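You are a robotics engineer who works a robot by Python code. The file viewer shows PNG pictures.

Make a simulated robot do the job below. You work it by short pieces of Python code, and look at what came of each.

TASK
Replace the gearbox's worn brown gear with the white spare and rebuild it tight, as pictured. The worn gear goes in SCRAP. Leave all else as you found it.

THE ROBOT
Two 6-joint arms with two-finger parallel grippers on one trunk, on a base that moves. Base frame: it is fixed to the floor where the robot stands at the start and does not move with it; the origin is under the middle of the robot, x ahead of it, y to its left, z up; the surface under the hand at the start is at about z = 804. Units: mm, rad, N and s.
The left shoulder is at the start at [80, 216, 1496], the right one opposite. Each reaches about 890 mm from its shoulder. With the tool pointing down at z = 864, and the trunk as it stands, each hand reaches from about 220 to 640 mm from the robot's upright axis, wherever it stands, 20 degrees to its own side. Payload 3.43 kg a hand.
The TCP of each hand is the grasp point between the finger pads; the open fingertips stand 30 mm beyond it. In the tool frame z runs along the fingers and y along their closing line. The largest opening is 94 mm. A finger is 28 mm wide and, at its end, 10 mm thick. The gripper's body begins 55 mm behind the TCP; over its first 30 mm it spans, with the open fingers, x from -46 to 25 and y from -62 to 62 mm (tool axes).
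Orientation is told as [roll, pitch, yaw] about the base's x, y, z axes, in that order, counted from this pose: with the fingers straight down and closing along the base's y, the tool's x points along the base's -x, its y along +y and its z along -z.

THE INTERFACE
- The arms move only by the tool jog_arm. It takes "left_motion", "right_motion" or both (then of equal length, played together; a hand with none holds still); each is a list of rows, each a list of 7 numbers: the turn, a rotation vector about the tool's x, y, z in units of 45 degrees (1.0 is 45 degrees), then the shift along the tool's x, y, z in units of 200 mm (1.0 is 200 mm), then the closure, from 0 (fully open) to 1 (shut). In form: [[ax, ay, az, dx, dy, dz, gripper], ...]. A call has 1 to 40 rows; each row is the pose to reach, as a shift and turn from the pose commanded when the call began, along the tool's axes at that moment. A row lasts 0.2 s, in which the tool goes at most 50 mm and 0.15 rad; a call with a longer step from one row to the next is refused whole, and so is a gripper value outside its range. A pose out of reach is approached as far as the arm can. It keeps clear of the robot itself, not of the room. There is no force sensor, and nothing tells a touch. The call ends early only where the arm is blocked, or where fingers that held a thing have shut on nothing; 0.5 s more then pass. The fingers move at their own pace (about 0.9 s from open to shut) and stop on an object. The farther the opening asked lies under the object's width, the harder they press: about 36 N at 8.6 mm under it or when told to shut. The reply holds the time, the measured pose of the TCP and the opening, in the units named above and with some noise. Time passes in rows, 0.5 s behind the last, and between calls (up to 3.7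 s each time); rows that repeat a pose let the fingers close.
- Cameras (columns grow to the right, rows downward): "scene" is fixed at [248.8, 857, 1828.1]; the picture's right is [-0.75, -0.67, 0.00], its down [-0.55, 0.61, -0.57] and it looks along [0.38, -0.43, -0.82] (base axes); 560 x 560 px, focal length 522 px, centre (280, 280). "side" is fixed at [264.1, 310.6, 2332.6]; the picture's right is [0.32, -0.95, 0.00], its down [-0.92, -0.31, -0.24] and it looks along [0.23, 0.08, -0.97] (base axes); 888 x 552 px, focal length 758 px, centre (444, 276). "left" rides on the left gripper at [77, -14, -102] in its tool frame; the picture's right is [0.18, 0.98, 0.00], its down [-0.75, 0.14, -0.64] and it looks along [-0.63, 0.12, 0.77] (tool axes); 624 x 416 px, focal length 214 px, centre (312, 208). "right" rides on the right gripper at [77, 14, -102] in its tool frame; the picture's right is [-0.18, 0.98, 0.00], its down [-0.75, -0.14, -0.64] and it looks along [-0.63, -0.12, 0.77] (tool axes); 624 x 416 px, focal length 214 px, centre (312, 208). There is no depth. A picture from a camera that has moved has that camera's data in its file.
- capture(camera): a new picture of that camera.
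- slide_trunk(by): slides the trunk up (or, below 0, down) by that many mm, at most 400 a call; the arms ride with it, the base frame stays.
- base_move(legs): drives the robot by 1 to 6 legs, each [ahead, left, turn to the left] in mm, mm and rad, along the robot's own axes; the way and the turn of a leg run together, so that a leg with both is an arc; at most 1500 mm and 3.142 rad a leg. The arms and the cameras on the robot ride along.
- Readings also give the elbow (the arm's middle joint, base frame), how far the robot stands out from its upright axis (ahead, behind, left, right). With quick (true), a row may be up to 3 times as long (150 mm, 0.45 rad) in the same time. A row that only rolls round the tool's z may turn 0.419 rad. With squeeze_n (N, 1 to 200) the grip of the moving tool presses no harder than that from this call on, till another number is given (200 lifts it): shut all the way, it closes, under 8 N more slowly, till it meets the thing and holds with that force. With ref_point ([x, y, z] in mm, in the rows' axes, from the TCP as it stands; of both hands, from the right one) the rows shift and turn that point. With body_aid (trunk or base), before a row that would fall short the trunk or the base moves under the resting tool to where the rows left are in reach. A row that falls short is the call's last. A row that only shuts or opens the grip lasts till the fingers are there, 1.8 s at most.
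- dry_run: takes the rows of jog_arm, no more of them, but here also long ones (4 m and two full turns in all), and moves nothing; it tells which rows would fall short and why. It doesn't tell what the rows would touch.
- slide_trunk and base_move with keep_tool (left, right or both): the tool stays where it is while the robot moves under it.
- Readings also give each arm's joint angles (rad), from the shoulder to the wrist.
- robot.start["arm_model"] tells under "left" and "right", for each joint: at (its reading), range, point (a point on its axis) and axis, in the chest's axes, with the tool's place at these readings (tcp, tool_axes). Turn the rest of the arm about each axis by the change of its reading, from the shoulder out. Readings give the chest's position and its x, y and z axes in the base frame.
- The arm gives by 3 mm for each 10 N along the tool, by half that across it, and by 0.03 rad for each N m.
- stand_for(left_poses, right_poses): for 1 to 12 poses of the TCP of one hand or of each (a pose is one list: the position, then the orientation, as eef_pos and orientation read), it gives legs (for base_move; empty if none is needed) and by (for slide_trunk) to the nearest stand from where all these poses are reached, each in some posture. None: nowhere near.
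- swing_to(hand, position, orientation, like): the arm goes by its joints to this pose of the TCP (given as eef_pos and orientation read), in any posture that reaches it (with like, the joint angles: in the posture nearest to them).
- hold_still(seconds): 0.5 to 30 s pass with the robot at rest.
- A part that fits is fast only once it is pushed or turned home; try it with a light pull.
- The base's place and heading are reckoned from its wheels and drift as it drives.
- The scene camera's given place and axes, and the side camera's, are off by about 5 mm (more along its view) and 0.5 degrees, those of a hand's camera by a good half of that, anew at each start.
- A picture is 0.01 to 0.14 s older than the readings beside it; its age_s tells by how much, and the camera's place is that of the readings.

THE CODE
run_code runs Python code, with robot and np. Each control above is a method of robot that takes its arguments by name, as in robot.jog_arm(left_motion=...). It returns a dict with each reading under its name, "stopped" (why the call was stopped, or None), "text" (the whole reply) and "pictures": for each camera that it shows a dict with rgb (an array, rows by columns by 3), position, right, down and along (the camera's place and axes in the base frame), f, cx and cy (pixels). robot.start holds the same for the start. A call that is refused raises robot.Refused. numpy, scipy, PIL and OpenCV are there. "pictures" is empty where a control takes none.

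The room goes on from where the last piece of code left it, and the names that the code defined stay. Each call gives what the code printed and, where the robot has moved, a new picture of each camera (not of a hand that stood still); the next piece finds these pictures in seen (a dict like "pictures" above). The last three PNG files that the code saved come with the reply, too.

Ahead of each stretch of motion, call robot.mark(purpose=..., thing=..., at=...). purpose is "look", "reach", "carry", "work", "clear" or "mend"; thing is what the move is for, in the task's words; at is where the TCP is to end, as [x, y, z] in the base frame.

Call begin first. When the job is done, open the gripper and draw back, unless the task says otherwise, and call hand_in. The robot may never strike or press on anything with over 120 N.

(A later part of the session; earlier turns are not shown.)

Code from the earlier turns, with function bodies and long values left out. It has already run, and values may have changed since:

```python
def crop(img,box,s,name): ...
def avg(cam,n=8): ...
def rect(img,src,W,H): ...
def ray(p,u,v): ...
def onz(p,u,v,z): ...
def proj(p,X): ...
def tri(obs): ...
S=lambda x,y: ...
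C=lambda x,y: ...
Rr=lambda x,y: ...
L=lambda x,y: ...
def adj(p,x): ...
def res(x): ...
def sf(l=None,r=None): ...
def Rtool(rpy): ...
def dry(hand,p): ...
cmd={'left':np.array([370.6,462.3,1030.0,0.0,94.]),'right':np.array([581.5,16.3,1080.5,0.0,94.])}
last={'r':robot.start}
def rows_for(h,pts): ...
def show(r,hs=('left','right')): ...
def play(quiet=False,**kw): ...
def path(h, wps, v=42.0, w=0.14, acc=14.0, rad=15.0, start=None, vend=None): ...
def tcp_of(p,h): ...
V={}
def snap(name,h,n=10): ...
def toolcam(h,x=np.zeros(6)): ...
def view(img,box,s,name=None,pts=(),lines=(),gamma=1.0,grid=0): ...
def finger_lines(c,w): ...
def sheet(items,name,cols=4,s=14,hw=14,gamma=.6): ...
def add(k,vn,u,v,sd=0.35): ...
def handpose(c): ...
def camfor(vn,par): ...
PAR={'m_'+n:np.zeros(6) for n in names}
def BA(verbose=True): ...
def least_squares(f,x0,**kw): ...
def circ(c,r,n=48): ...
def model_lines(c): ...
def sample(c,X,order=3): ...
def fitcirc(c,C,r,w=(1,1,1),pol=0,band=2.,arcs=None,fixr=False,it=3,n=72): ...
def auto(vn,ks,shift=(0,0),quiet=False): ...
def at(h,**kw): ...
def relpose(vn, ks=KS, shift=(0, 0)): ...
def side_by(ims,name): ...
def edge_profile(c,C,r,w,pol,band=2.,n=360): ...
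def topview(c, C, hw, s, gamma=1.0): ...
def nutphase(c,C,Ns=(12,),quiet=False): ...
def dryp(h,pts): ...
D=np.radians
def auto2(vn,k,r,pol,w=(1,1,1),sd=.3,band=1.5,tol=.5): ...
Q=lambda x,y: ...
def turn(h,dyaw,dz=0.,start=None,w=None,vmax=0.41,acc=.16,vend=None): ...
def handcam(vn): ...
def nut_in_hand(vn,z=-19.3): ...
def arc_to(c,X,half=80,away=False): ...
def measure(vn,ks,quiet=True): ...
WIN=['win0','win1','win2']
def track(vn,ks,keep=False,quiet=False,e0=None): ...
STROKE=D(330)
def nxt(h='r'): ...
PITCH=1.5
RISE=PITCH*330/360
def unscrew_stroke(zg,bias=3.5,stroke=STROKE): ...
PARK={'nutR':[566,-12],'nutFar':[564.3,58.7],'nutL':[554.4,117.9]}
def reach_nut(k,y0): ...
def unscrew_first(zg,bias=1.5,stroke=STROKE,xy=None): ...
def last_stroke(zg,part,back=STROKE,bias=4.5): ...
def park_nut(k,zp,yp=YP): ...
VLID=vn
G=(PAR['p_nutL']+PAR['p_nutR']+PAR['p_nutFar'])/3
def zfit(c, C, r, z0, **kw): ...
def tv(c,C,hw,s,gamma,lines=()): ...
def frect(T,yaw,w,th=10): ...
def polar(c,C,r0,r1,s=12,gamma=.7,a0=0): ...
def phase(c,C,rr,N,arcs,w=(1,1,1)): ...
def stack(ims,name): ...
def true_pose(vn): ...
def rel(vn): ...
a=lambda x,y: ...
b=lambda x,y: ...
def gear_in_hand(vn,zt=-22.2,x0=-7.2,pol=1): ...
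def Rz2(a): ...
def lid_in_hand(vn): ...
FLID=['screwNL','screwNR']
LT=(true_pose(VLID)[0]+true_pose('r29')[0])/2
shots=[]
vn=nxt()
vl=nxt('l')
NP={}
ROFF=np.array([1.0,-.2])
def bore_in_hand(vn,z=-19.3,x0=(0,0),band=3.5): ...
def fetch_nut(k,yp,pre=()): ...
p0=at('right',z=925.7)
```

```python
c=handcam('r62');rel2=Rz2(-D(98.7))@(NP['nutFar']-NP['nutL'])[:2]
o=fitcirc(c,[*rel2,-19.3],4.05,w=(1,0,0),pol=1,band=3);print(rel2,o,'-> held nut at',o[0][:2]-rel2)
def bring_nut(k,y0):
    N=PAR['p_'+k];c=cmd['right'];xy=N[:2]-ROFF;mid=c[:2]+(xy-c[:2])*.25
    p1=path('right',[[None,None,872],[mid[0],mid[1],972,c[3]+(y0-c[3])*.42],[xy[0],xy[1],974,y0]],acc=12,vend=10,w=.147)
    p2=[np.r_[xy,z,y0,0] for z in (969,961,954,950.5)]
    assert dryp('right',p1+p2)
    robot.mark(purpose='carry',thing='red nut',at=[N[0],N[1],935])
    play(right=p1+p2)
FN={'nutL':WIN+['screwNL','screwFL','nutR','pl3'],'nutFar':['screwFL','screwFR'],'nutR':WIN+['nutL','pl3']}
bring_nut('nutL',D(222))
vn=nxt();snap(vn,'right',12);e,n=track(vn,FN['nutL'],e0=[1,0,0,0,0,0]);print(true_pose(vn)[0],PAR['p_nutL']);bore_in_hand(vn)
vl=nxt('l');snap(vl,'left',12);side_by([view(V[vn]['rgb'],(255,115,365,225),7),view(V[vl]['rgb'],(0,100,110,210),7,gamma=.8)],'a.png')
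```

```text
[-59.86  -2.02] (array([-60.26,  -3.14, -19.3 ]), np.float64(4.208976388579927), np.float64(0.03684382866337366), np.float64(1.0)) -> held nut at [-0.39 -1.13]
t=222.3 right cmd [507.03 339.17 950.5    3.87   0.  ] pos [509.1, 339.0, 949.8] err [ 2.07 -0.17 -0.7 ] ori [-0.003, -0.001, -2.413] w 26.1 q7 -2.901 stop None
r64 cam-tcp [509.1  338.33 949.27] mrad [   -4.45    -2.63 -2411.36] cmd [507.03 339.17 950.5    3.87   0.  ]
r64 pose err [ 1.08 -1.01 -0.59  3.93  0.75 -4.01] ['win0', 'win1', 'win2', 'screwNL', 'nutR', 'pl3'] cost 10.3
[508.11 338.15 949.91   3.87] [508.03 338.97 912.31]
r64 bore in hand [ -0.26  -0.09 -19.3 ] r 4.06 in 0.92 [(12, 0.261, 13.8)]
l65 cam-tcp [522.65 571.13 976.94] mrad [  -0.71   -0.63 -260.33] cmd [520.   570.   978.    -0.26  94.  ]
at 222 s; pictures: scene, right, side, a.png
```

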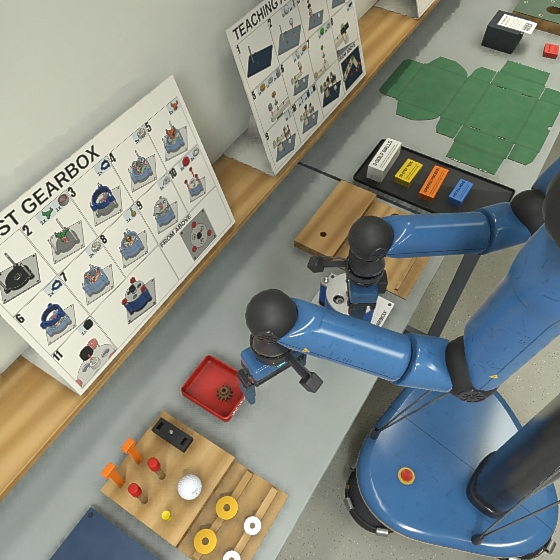

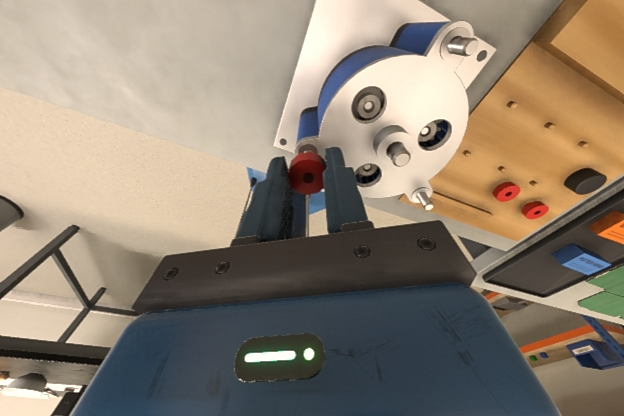

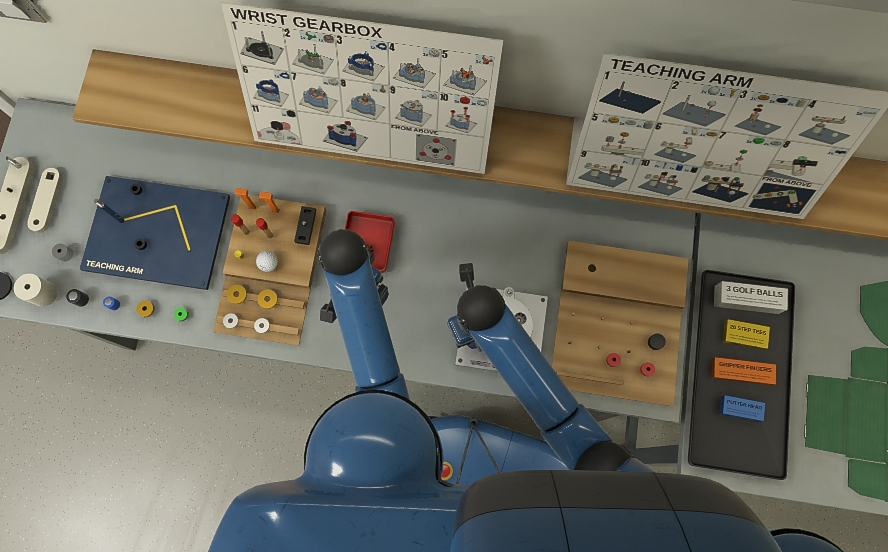

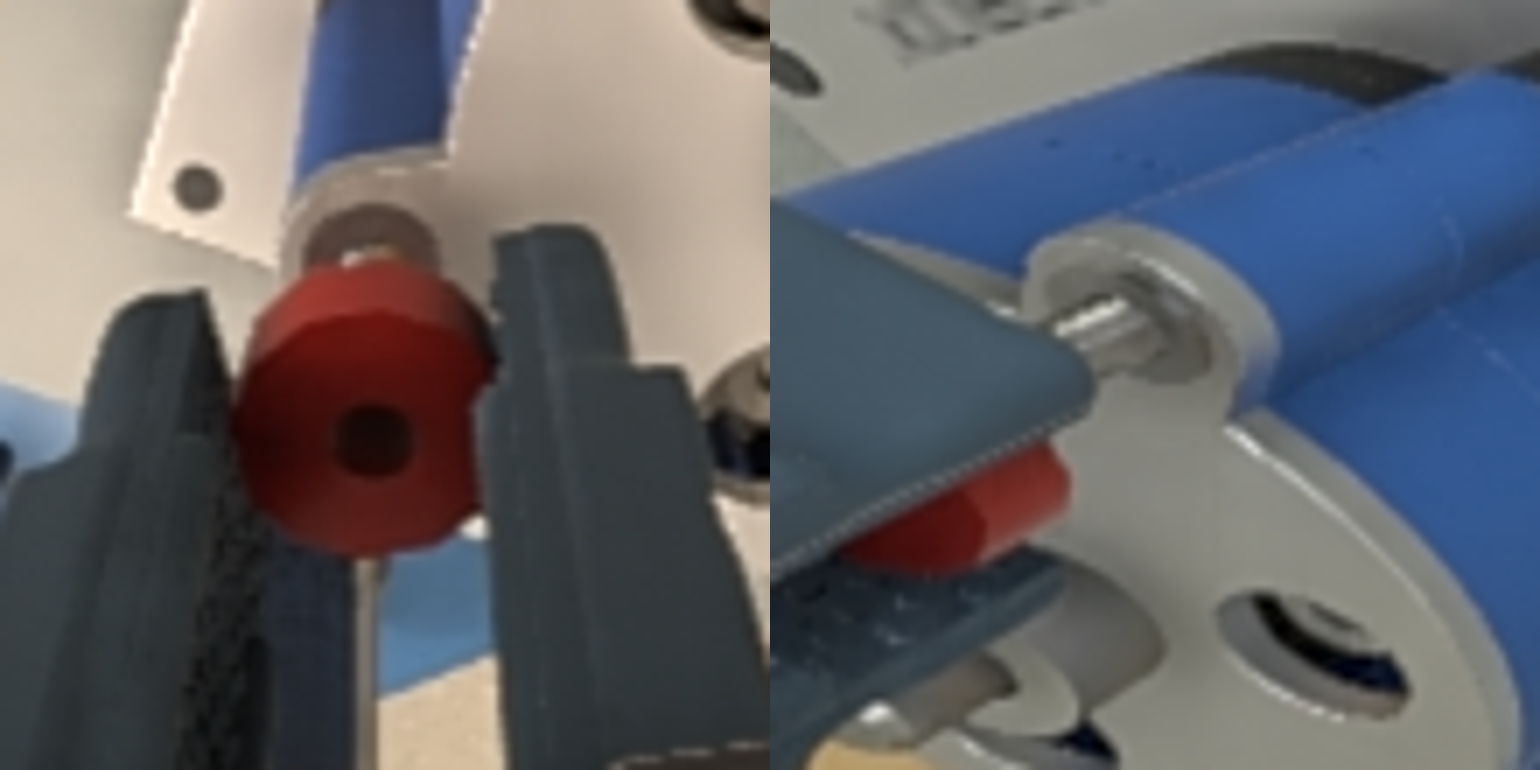

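```python
FN={'nutL':['screwNL','screwFR','screwFL','nutR','nutFar','pl3'],'nutFar':['screwFL','screwFR'],'nutR':['nutL','pl3','brown','screwFR']}
e,n=track(vn,FN['nutL'],e0=[1,0,0,0,0,0]);tp=true_pose(vn)[0];print(tp)
c=V[vn]['cam'];N=PAR['p_nutL']
print('washer',fitcirc(c,[N[0],N[1],894.3],8.1,pol=1,arcs=arc_to(c,N,70),fixr=True))
for k in WIN:
    o=fitcirc(c,PAR['p_'+k],12,pol=1,arcs=arc_to(c,PAR['p_'+k]),fixr=True);print(k,o[0]-PAR['p_'+k],o[3])
def nut_err(vn,k,b):
    tp,t=true_pose(vn);return PAR['p_'+k][:2]-(tp[:2]+34*np.array([-t[1],t[0]])+Rz2(tp[3])@b)
d=nut_err(vn,'nutL',[-.35,-.09]);print(d)
assert np.linalg.norm(d)<2
play(right=[at('right',dx=d[0],dy=d[1],z=z) for z in (949,947,945,943,941)])
vn=nxt();snap(vn,'right',12);e,n=track(vn,FN['nutL'],e0=[1,0,0,0,0,0]);print(true_pose(vn)[0]);b,ok=bore_in_hand(vn);print(nut_err(vn,'nutL',b))
if e[2]<1.5:
    play(right=[at('right',z=z) for z in (938.5,936,934,932.5)])
    vn=nxt();snap(vn,'right',12);e,n=track(vn,FN['nutL'],e0=[1,0,2,0,0,0]);print(true_pose(vn)[0]);b,ok=bore_in_hand(vn);print(nut_err(vn,'nutL',b))
view(V[vn]['rgb'],(255,115,365,225),7,'a.png')
```

```text
r64 pose err [ 1.09 -0.48 -1.01  1.91  2.62 -3.11] ['screwNL', 'screwFR', 'nutR', 'pl3'] cost 3.1
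[508.12 338.69 949.49   3.87]
washer (array([507.94, 339.48, 894.3 ]), 8.1, np.float64(0.06196853377458211), np.float64(1.0))
win0 [0.01 0.74 0.  ] 1.0
win1 [0.06 0.92 0.  ] 0.825
win2 [-0.07  0.88  0.  ] 1.0
[-0.16 -0.02]
t=223.8 right cmd [506.87 339.15 941.     3.87   0.  ] pos [509.1, 338.4, 939.9] err [ 2.23 -0.75 -1.1 ] ori [-0.003, -0.001, -2.413] w 26.1 q7 -2.901 stop None
r66 cam-tcp [507.06 337.6  941.16] mrad [   -2.7     -3.03 -2411.8 ] cmd [506.87 339.15 941.     3.87   0.  ]
r66 pose err [ 0.69 -0.51 -0.37  1.94  2.6  -2.49] ['screwNL', 'screwFR', 'nutR', 'nutFar', 'pl3'] cost 3.0
[507.56 338.64 940.63   3.87]
r66 bore in hand [ -0.27  -0.1  -19.3 ] r 4.06 in 1.00 [(12, 0.212, 14.5)]
[0.46 0.07]
t=224.6 right cmd [506.87 339.15 932.5    3.87   0.  ] pos [508.3, 337.9, 933.7] err [ 1.43 -1.25  1.2 ] ori [-0.004, -0.002, -2.412] w 26.1 q7 -2.901 stop None
r67 cam-tcp [509.72 338.24 935.  ] mrad [   -3.91    -1.92 -2412.88] cmd [506.87 339.15 932.5    3.87   0.  ]
r67 pose err [ 0.77 -0.66  1.51  1.77  1.94 -3.07] ['screwNL', 'screwFR', 'nutFar', 'pl3'] cost 2.3
[507.64 338.48 934.01   3.87]
r67 bore in hand [ -0.03  -0.04 -19.3 ] r 3.82 in 0.81 [(12, 0.245, 12.1)]
[0.5  0.44]
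at 225 s; pictures: scene, right, side, a.png
```

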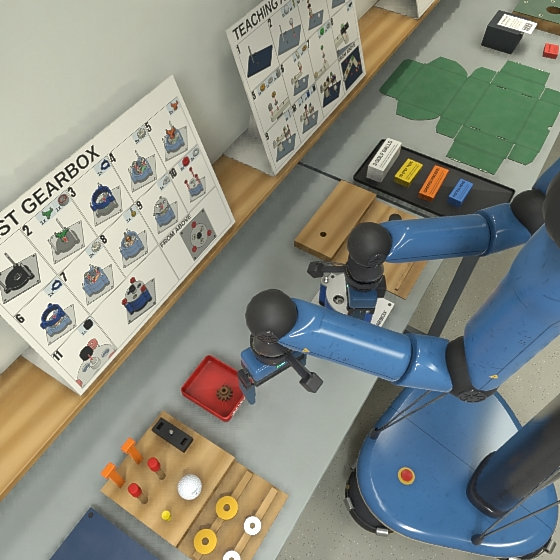

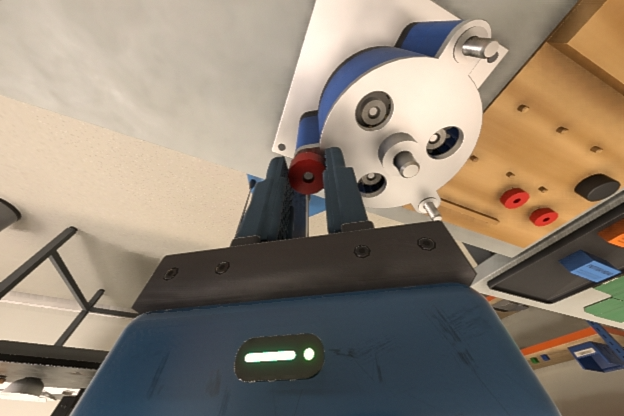

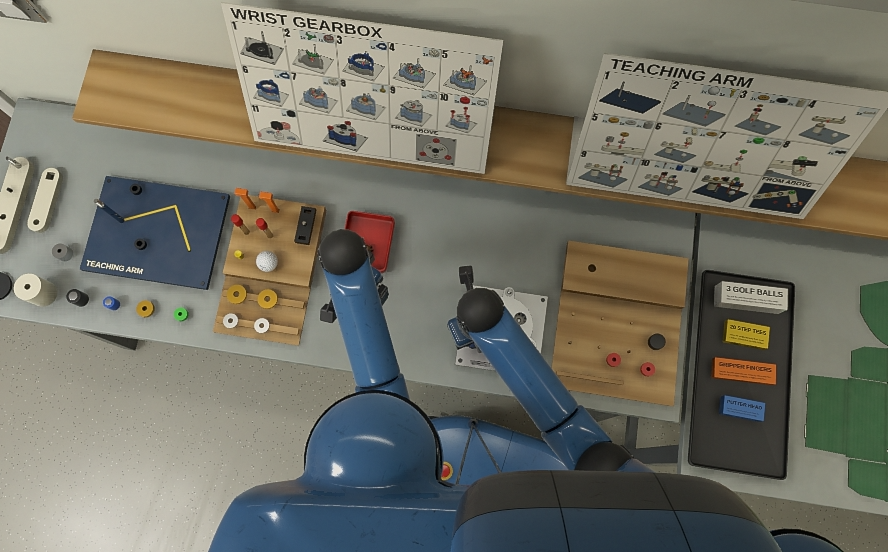

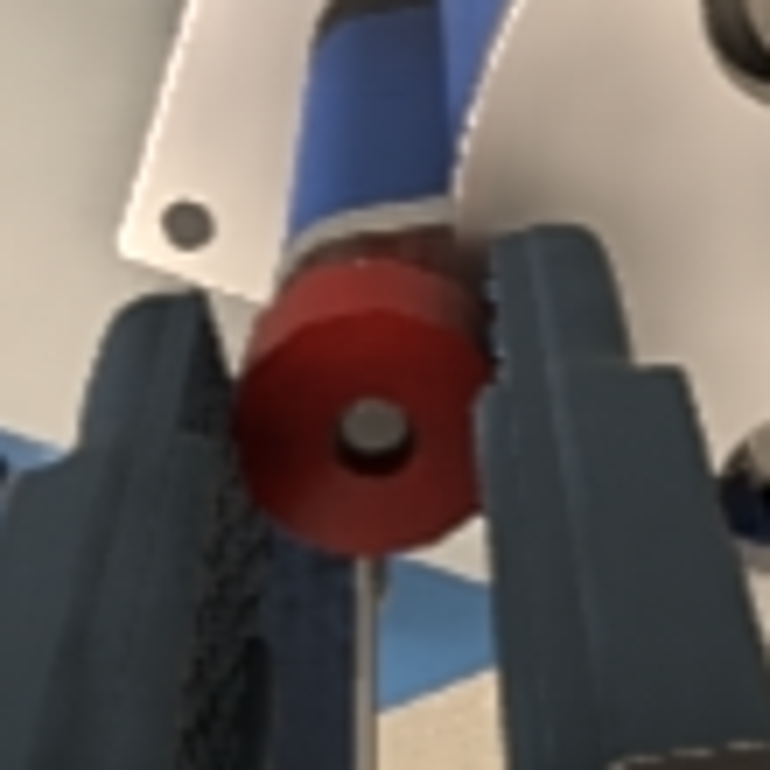

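```python
def yawlag(r):
    return (r['right_orientation'][2]-cmd['right'][3]+np.pi)%(2*np.pi)-np.pi
def look_nut(k,n=10,ks=None):
    vn=nxt();snap(vn,'right',n);e,m=track(vn,ks or FN[k],e0=[1,0,1,0,0,0]);nut_in_hand(vn)
    print('   true z %.2f'%true_pose(vn)[0][2],'lag %.3f'%yawlag(last['r']),'phase',nutphase(handcam(vn),np.array([0,0,-19.3])));return vn
def screw_stroke(zg,y0,ang,bias=-1.2):
    # zg: commanded height at which to grip
    p=[at('right',w=36)]
    p+=turn('right',y0-cmd['right'][3],zg-cmd['right'][2],start=p[-1])
    p+=[np.r_[p[-1][:4],0]]
    p+=turn('right',-ang,-PITCH*ang/2/np.pi+bias,start=p[-1])
    return play(right=p)
N=PAR['p_nutL'];robot.mark(purpose='work',thing='red nut (left)',at=[N[0],N[1],929])
pts=turn('right',-STROKE,-RISE,start=at('right',dx=.3,dy=.2))
play(right=pts);v1=look_nut('nutL',ks=['screwNL','screwFL','nutFar'])
view(V[v1]['rgb'],(255,115,365,225),7,'a.png')
```

```text
t=228.2 right cmd [507.17 339.35 931.12  -1.88   0.  ] pos [508.7, 337.9, 933.4] err [ 1.53 -1.45  2.27] ori [0.0, -0.004, -1.885] w 26.1 q7 2.855 stop None
r68 cam-tcp [508.62 337.64 932.92] mrad [    1.53    -4.53 -1883.17] cmd [507.17 339.35 931.12  -1.88   0.  ]
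r68 pose err [ 0.82 -1.13  1.83 -0.27 -0.3   2.67] ['screwNL', 'screwFL', 'nutFar'] cost 0.7
r68 nut [-1.22  0.13] stud [1.55 0.38] in 0.80 stud above nut 5.81
   true z 932.96 lag -0.000 phase [(12, 0.166, 13.6)]
at 228 s; pictures: scene, right, side, a.png
```

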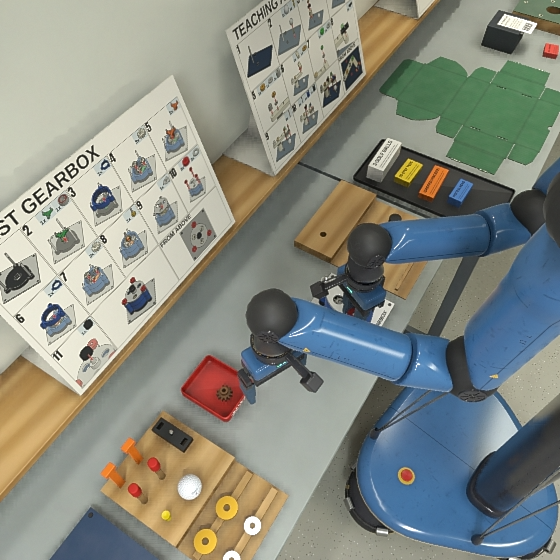

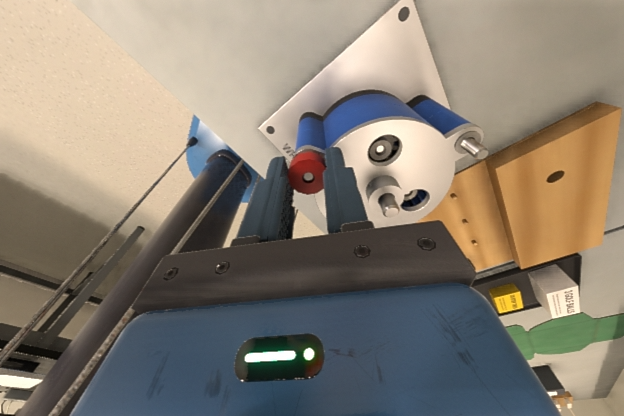

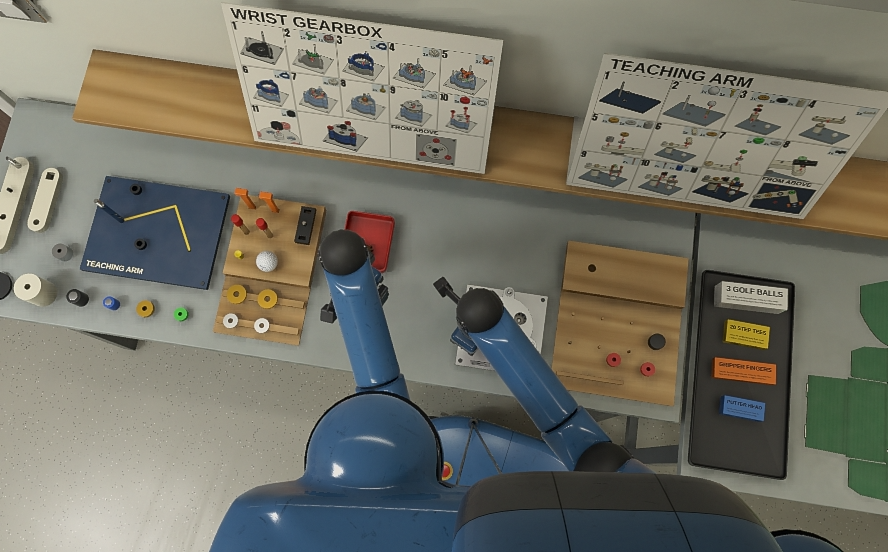

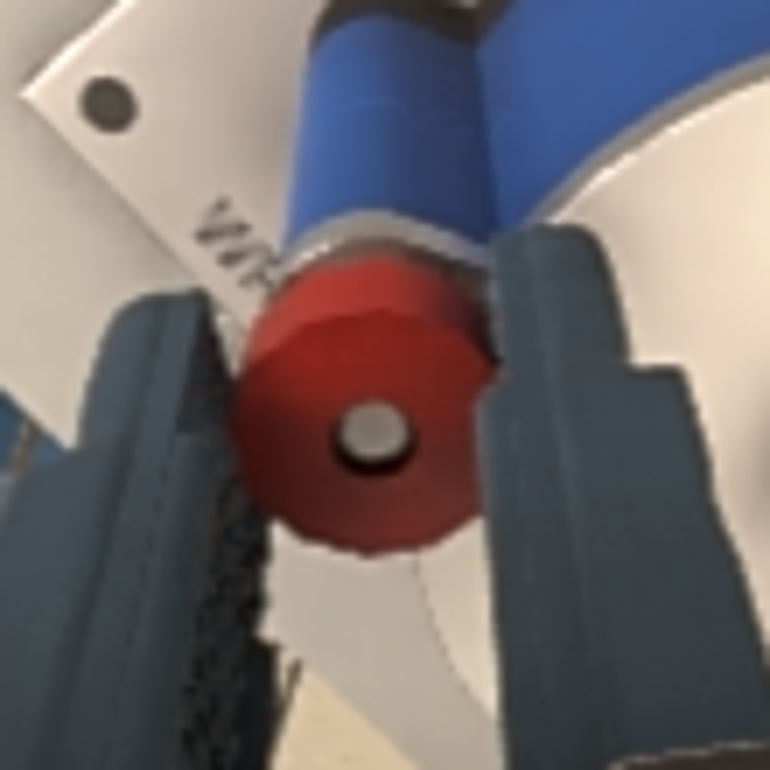

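```python
KL=['screwNL','screwFL','nutFar']
screw_stroke(933.0,D(222),STROKE);v2=look_nut('nutL',ks=KL)
screw_stroke(931.6,D(222),STROKE);v3=look_nut('nutL',ks=KL)
side_by([view(V[v]['rgb'],(275,135,345,205),7.5) for v in (v2,v3,'r23')],'a.png')
```

```text
t=236.6 right cmd [507.17 339.35 930.42  -1.88   0.  ] pos [508.1, 338.5, 931.4] err [ 0.93 -0.85  0.98] ori [-0.001, -0.002, -1.885] w 26.1 q7 2.854 stop None
r69 cam-tcp [508.6  338.91 932.4 ] mrad [   -3.71    -3.19 -1882.48] cmd [507.17 339.35 930.42  -1.88   0.  ]
r69 pose err [ 0.75 -0.36  1.45 -0.2  -0.04  2.32] ['screwNL', 'screwFL', 'nutFar'] cost 0.3
r69 nut [-0.55  0.13] stud [-1.07  0.19] in 1.00 stud above nut 0.68
   true z 931.87 lag -0.000 phase [(12, 0.143, 13.0)]
t=245.2 right cmd [507.17 339.35 929.02  -1.88   0.  ] pos [509.1, 338.5, 930.6] err [ 1.93 -0.85  1.58] ori [0.003, 0.002, -1.886] w 26.1 q7 2.857 stop None
r70 cam-tcp [507.88 338.8  930.99] mrad [    3.26     0.88 -1885.68] cmd [507.17 339.35 929.02  -1.88   0.  ]
r70 pose err [ 0.8  -0.66  1.65  1.26 -2.6  -0.67] ['screwNL', 'screwFL', 'nutFar'] cost 2.4
r70 nut [-0.95  0.19] stud [-0.99  0.11] in 1.00 stud above nut 1.45
   true z 930.67 lag -0.001 phase [(12, 0.196, 13.3)]
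at 245 s; pictures: scene, side, a.png
```

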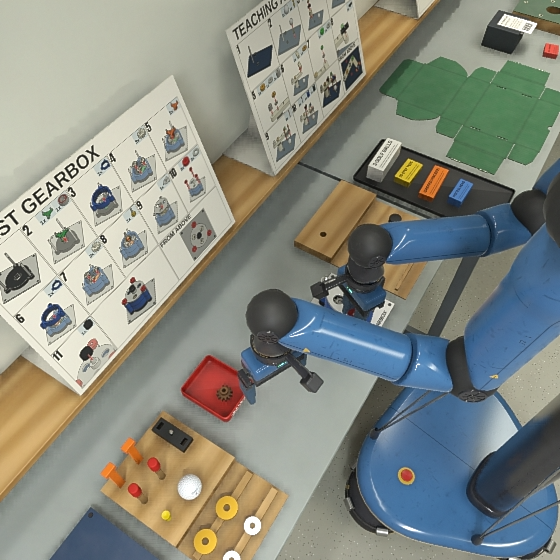

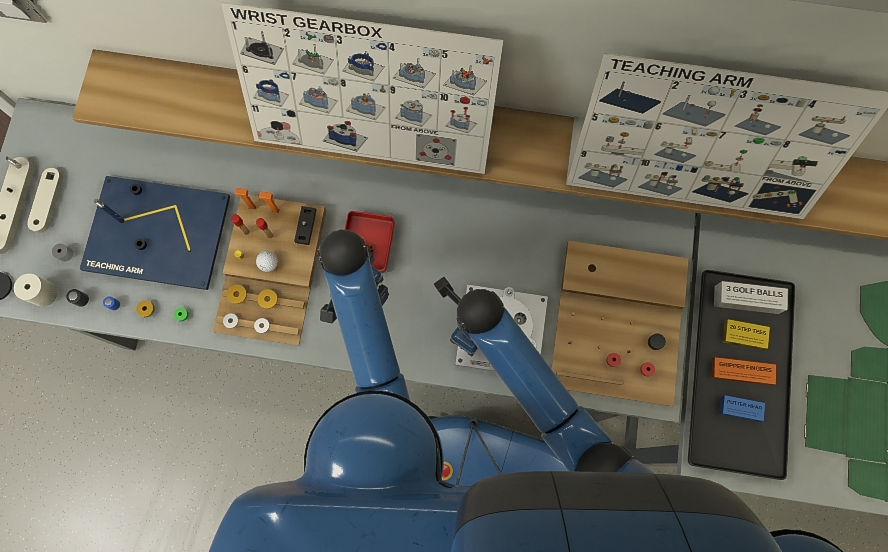

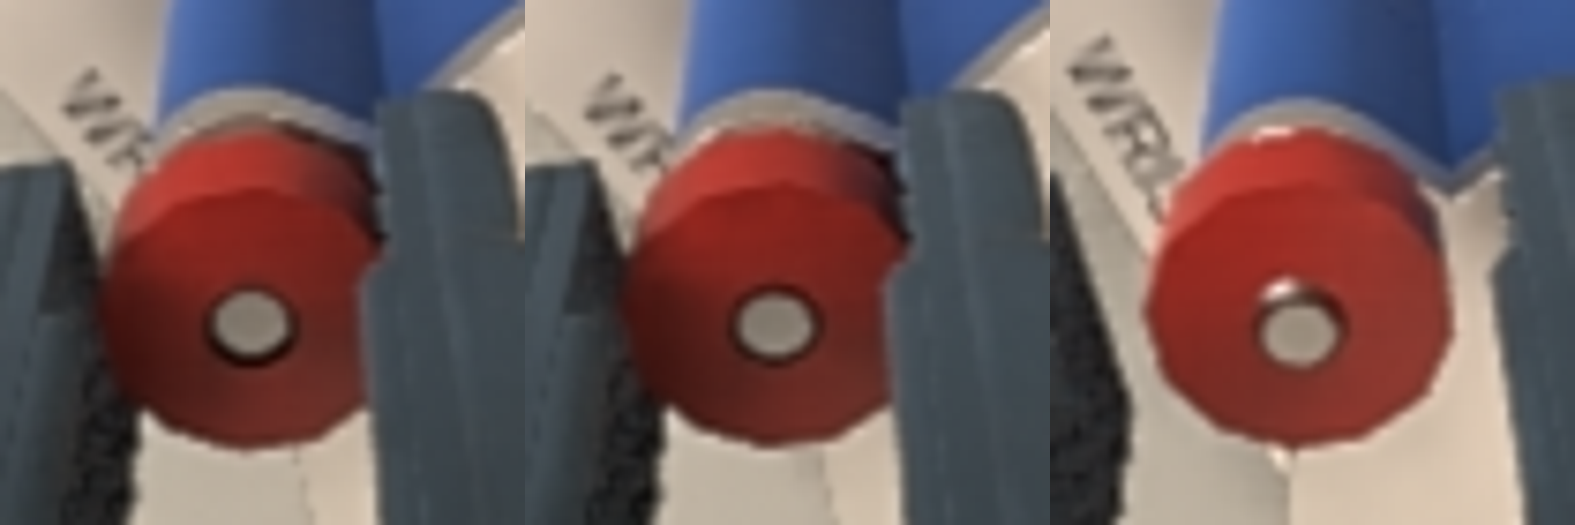

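```python
PITCH=1.25;RISE=PITCH*330/360
screw_stroke(930.5,D(222),STROKE);v4=look_nut('nutL',ks=KL)
shots=[v4]
if abs(yawlag(last['r']))<.012:
    screw_stroke(929.3,D(162),D(90),bias=-.8);shots.append(look_nut('nutL',ks=['screwNL','screwFL','screwNR','screwFR']))
    for i in range(5):
        r=play(right=turn('right',-D(18),-.06,acc=.16))
        shots.append(look_nut('nutL',ks=['screwNL','screwFL','screwNR','screwFR']))
        if abs(yawlag(r))>.012 or r['right_gripper_width']>26.5: break
side_by([view(V[v]['rgb'],(275,135,345,205),7.5) for v in shots[-3:]],'a.png')
```

```text
t=253.4 right cmd [507.17 339.35 928.15  -1.88   0.  ] pos [509.2, 338.6, 928.2] err [ 2.03 -0.75  0.05] ori [0.0, -0.002, -1.891] w 26.1 q7 2.861 stop None
r71 cam-tcp [509.11 338.85 929.86] mrad [    0.7     -3.66 -1891.1 ] cmd [507.17 339.35 928.15  -1.88   0.  ]
r71 pose err [ 0.95 -0.58  0.31  0.11 -0.76 -4.28] ['screwNL', 'screwFL', 'nutFar'] cost 0.6
r71 nut [ 0.11 -0.06] stud [ 0.69 -0.19] in 1.00 stud above nut 2.41
   true z 928.47 lag -0.006 phase [(12, 0.159, 14.0)]
t=259.6 right cmd [507.17 339.35 928.19   1.26   0.  ] pos [509.3, 338.8, 927.7] err [ 2.13 -0.55 -0.49] ori [0.001, -0.003, 1.258] w 26.2 q7 -0.286 stop None
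r72 cam-tcp [508.61 339.88 926.79] mrad [   0.59   -3.93 1256.17] cmd [507.17 339.35 928.19   1.26   0.  ]
r72 pose err [ 1.37  0.22  0.47  0.05 -0.29 -4.66] ['screwNL'] cost 0.5
r72 nut [-0.25 -0.2 ] stud [ 0.58 -0.26] in 1.00 stud above nut 2.79
   true z 928.66 lag 0.001 phase [(12, 0.249, 11.2)]
t=260.4 right cmd [507.17 339.35 928.13   0.94   0.  ] pos [508.5, 339.8, 928.4] err [1.33 0.45 0.27] ori [0.0, -0.003, 0.942] w 26.2 q7 0.028 stop None
r73 cam-tcp [508.22 340.02 928.22] mrad [ -0.41  -4.07 943.31] cmd [507.17 339.35 928.13   0.94   0.  ]
r73 pose err [ 1.48  0.    0.79  0.   -0.31 -3.39] ['screwNL'] cost 0.5
r73 nut [-0.36 -0.33] stud [ 0.66 -0.24] in 1.00 stud above nut 3.09
   true z 928.92 lag -0.000 phase [(12, 0.248, 11.7)]
t=261.2 right cmd [507.17 339.35 928.07   0.63   0.  ] pos [508.6, 339.7, 928.4] err [1.43 0.35 0.33] ori [0.001, -0.005, 0.63] w 26.2 q7 0.34 stop None
r74 cam-tcp [506.71 339.2  926.8 ] mrad [  0.17  -5.12 631.91] cmd [507.17 339.35 928.07   0.63   0.  ]
r74 pose err [ 1.91  0.28 -0.19  1.04 -1.44  3.53] ['screwNL', 'screwFL', 'screwNR'] cost 1.9
r74 nut [-0.29 -0.56] stud [ 0.71 -0.2 ] in 1.00 stud above nut 3.06
   true z 927.88 lag 0.002 phase [(12, 0.228, 12.1)]
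t=261.9 right cmd [507.17 339.35 928.01   0.31   0.  ] pos [508.3, 339.5, 928.3] err [1.13 0.15 0.29] ori [-0.001, -0.004, 0.319] w 26.2 q7 0.649 stop None
r75 cam-tcp [508.97 338.54 928.31] mrad [ -0.07  -6.47 323.99] cmd [507.17 339.35 928.01   0.31   0.  ]
r75 pose err [ 1.93 -0.08 -0.58  0.05 -0.41  8.73] ['screwNL', 'screwNR'] cost 1.0
r75 nut [-0.02 -0.62] stud [ 1.09 -0.29] in 1.00 stud above nut 3.23
   true z 927.43 lag 0.005 phase [(12, 0.196, -14.6)]
t=262.6 right cmd [507.17 339.35 927.95   0.     0.  ] pos [508.4, 339.5, 928.3] err [1.23 0.15 0.35] ori [-0.001, -0.005, 0.013] w 26.1 q7 0.96 stop None
r76 cam-tcp [508.4  338.43 927.84] mrad [-0.69 -4.15 12.95] cmd [507.17 339.35 927.95   0.     0.  ]
r76 pose err [ 2.01 -0.39 -0.41 -0.01 -0.42 13.58] ['screwNL', 'screwNR'] cost 1.2
r76 nut [ 0.05 -0.46] stud [ 1.07 -0.33] in 1.00 stud above nut 3.10
   true z 927.54 lag 0.013 phase [(12, 0.15, -12.1)]
at 263 s; pictures: scene, right, side, a.png
```

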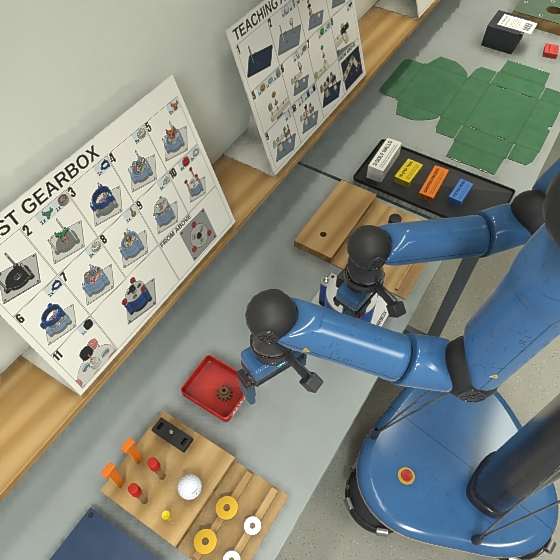

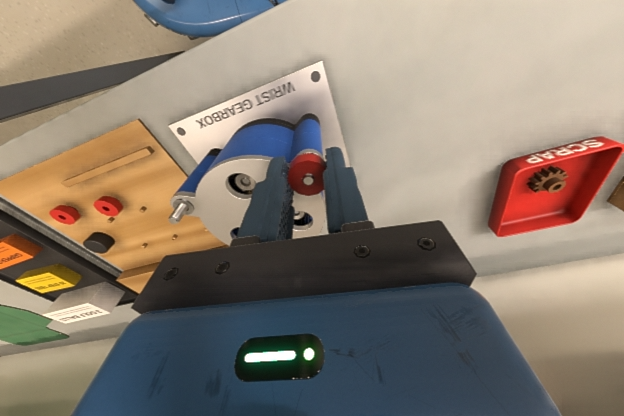

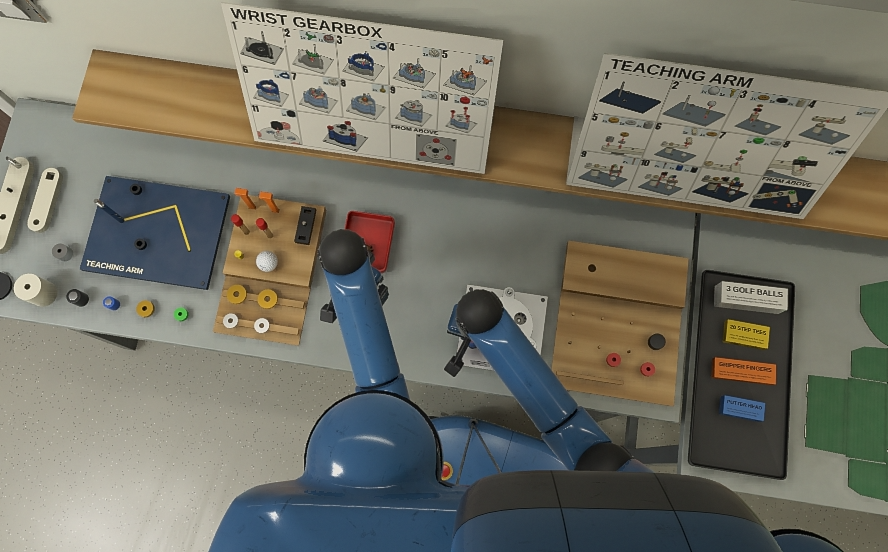

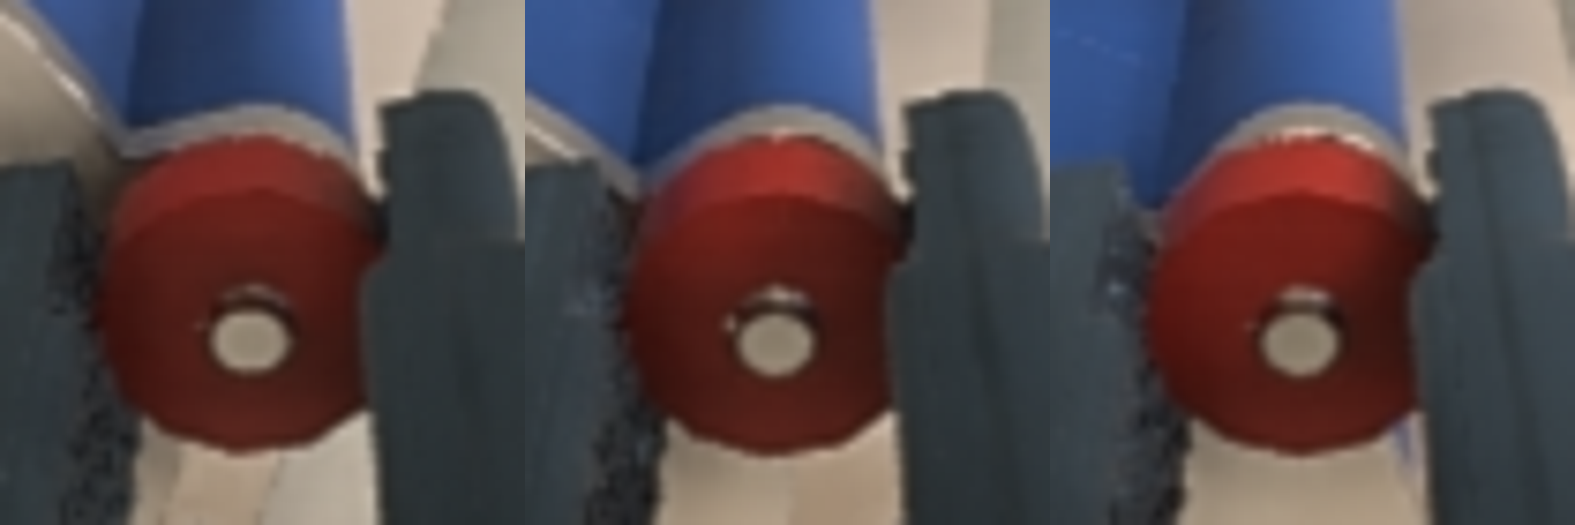

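```python
r=play(right=turn('right',-D(12),0,acc=.11))
shots.append(look_nut('nutL',ks=['screwNL','screwNR']))
side_by([view(V[v]['rgb'],(275,135,345,205),9) for v in shots[-2:]],'a.png')
```

```text
t=263.3 right cmd [507.17 339.35 927.95  -0.21   0.  ] pos [508.9, 339.3, 928.2] err [ 1.73 -0.05  0.25] ori [0.0, -0.003, -0.197] w 26.6 q7 1.169 stop None
r77 cam-tcp [508.23 340.1  926.75] mrad [  -1.09   -3.16 -198.63] cmd [507.17 339.35 927.95  -0.21   0.  ]
r77 pose err [ 2.09 -0.64 -0.58 -0.03 -0.44 10.7 ] ['screwNL', 'screwNR'] cost 1.3
r77 nut [-0.27 -0.31] stud [ 0.6  -0.25] in 1.00 stud above nut 2.85
   true z 927.37 lag 0.012 phase [(12, 0.172, -0.7)]
at 263 s; pictures: scene, right, side, a.png
```

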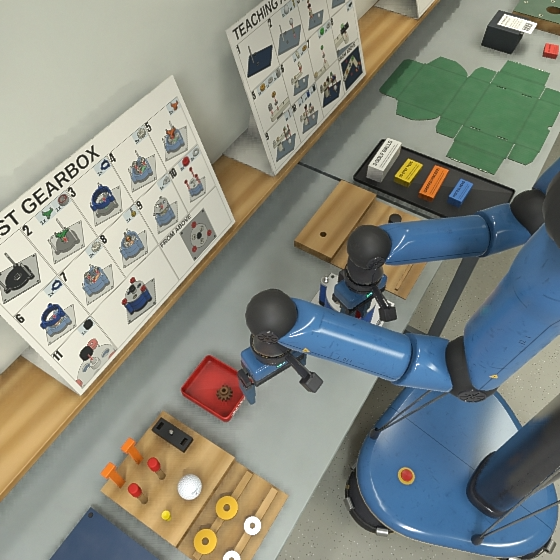

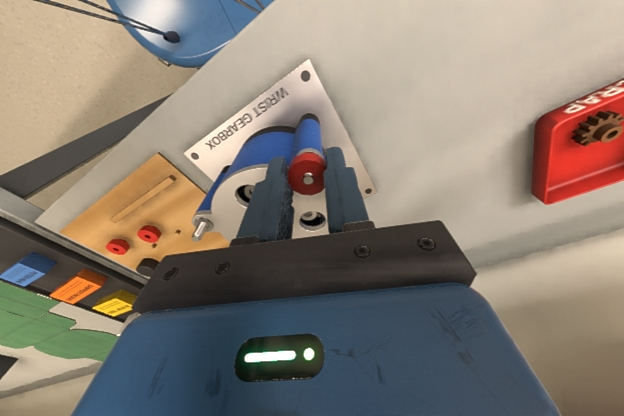

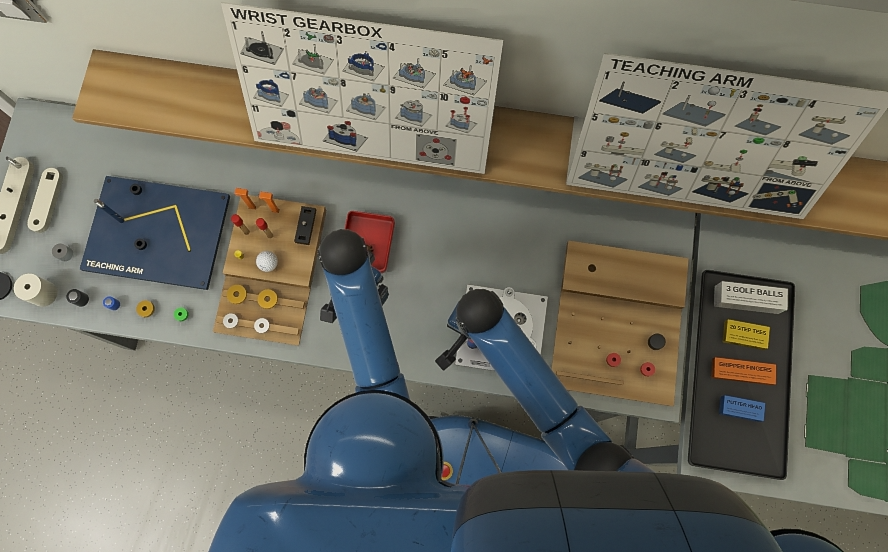

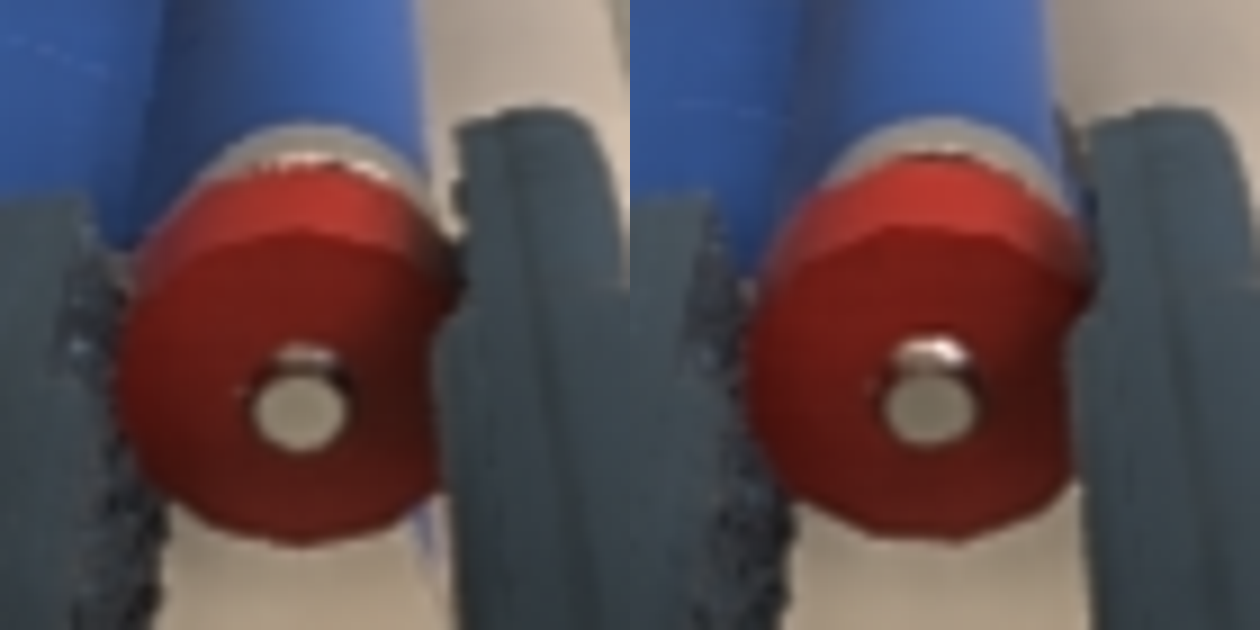

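```python
robot.mark(purpose='clear',thing='red nut (left)',at=[N[0],N[1],974])
play(right=[at('right',w=38)])
vn=look_nut('nutL',ks=['screwNL','screwNR'])
b,ok=fetch_nut('nutFar',D(100));assert ok
bring_nut('nutFar',D(212))
vn=nxt();snap(vn,'right',12);e,n=track(vn,FN['nutFar'],e0=[1,0,0,0,0,0]);print(true_pose(vn)[0],PAR['p_nutFar']);b,ok=bore_in_hand(vn)
N=PAR['p_nutFar'];c=V[vn]['cam']
print('washer',fitcirc(c,[N[0],N[1],894.3],8.1,pol=1,arcs=arc_to(c,N,70),fixr=True),nut_err(vn,'nutFar',b))
vl=nxt('l');snap(vl,'left',12);side_by([view(V[vn]['rgb'],(255,115,365,225),7),view(V[vl]['rgb'],(10,130,150,270),5.5,gamma=.8)],'a.png')
```

```text
t=263.8 right cmd [507.17 339.35 927.95  -0.21  38.  ] pos [509.6, 338.3, 926.7] err [ 2.43 -1.05 -1.25] ori [-0.001, 0.0, -0.209] w 37.7 q7 1.178 stop None
r78 cam-tcp [510.59 339.64 927.65] mrad [  -3.6    -2.59 -205.89] cmd [507.17 339.35 927.95  -0.21  38.  ]
r78 pose err [ 2.1  -0.48 -0.8   0.02 -0.44  3.86] ['screwNL', 'screwNR'] cost 1.1
r78 nut [ 0.07 -0.42] stud [ 0.87 -0.44] in 1.00 stud above nut 2.76
   true z 927.14 lag 0.000 phase [(12, 0.184, -2.7)]
t=267.8 right cmd [562.85  59.85 862.     1.75  38.  ] pos [563.2, 59.8, 860.8] err [ 0.35 -0.05 -1.2 ] ori [-0.001, 0.004, 1.741] w 37.7 q7 -1.424 stop None
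r79 cam-tcp [561.4   56.78 861.67] mrad [   1.04    2.61 1743.47] cmd [562.85  59.85 862.     1.75  38.  ]
r79 bore in hand [ -0.04  -2.52 -42.5 ] r 4.05 in 1.00 [(12, 0.222, 14.9)]
t=268.9 right cmd [565.34  60.26 838.8    1.75  38.  ] pos [566.8, 60.1, 836.2] err [ 1.46 -0.16 -2.6 ] ori [-0.001, 0.004, 1.741] w 37.7 q7 -1.422 stop None
r80 cam-tcp [565.46  58.92 836.62] mrad [   0.74    3.31 1743.32] cmd [565.34  60.26 838.8    1.75  38.  ]
r80 bore in hand [  0.05   0.83 -19.3 ] r 4.11 in 1.00 [(12, 0.147, 14.7)]
t=269.8 right cmd [564.52  60.14 838.8    1.75   0.  ] pos [566.3, 60.2, 836.5] err [ 1.78  0.06 -2.3 ] ori [-0.001, 0.004, 1.741] w 26.3 q7 -1.422 stop None
r81 cam-tcp [565.41  59.26 837.09] mrad [  -0.78    4.2  1742.16] cmd [564.52  60.14 838.8    1.75   0.  ]
r81 bore in hand [ -0.45  -0.13 -19.3 ] r 4.10 in 1.00 [(12, 0.116, 12.8)]
t=274.3 right cmd [610.58 300.27 950.5    3.7    0.  ] pos [612.2, 300.0, 949.4] err [ 1.62 -0.27 -1.1 ] ori [0.003, -0.002, -2.585] w 26.2 q7 -2.943 stop None
r82 cam-tcp [612.34 298.93 950.36] mrad [    3.67    -1.38 -2583.78] cmd [610.58 300.27 950.5    3.7    0.  ]
r82 pose err [ 0.43 -1.45 -0.35 -0.42 -0.12 -1.92] ['screwFL', 'screwFR'] cost 0.5
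[611.   298.82 950.15   3.69] [611.58 300.07 912.29]
r82 bore in hand [ -0.45  -0.08 -19.3 ] r 4.07 in 0.85 [(12, 0.163, 12.0)]
washer (array([611.35, 300.57, 894.3 ]), 8.1, np.float64(0.11176636669734386), np.float64(0.9142857142857143)) [0.27 1.02]
l83 cam-tcp [522.6  571.78 976.03] mrad [  -1.31    0.58 -261.77] cmd [520.   570.   978.    -0.26  94.  ]
at 274 s; pictures: scene, right, side, a.png
```

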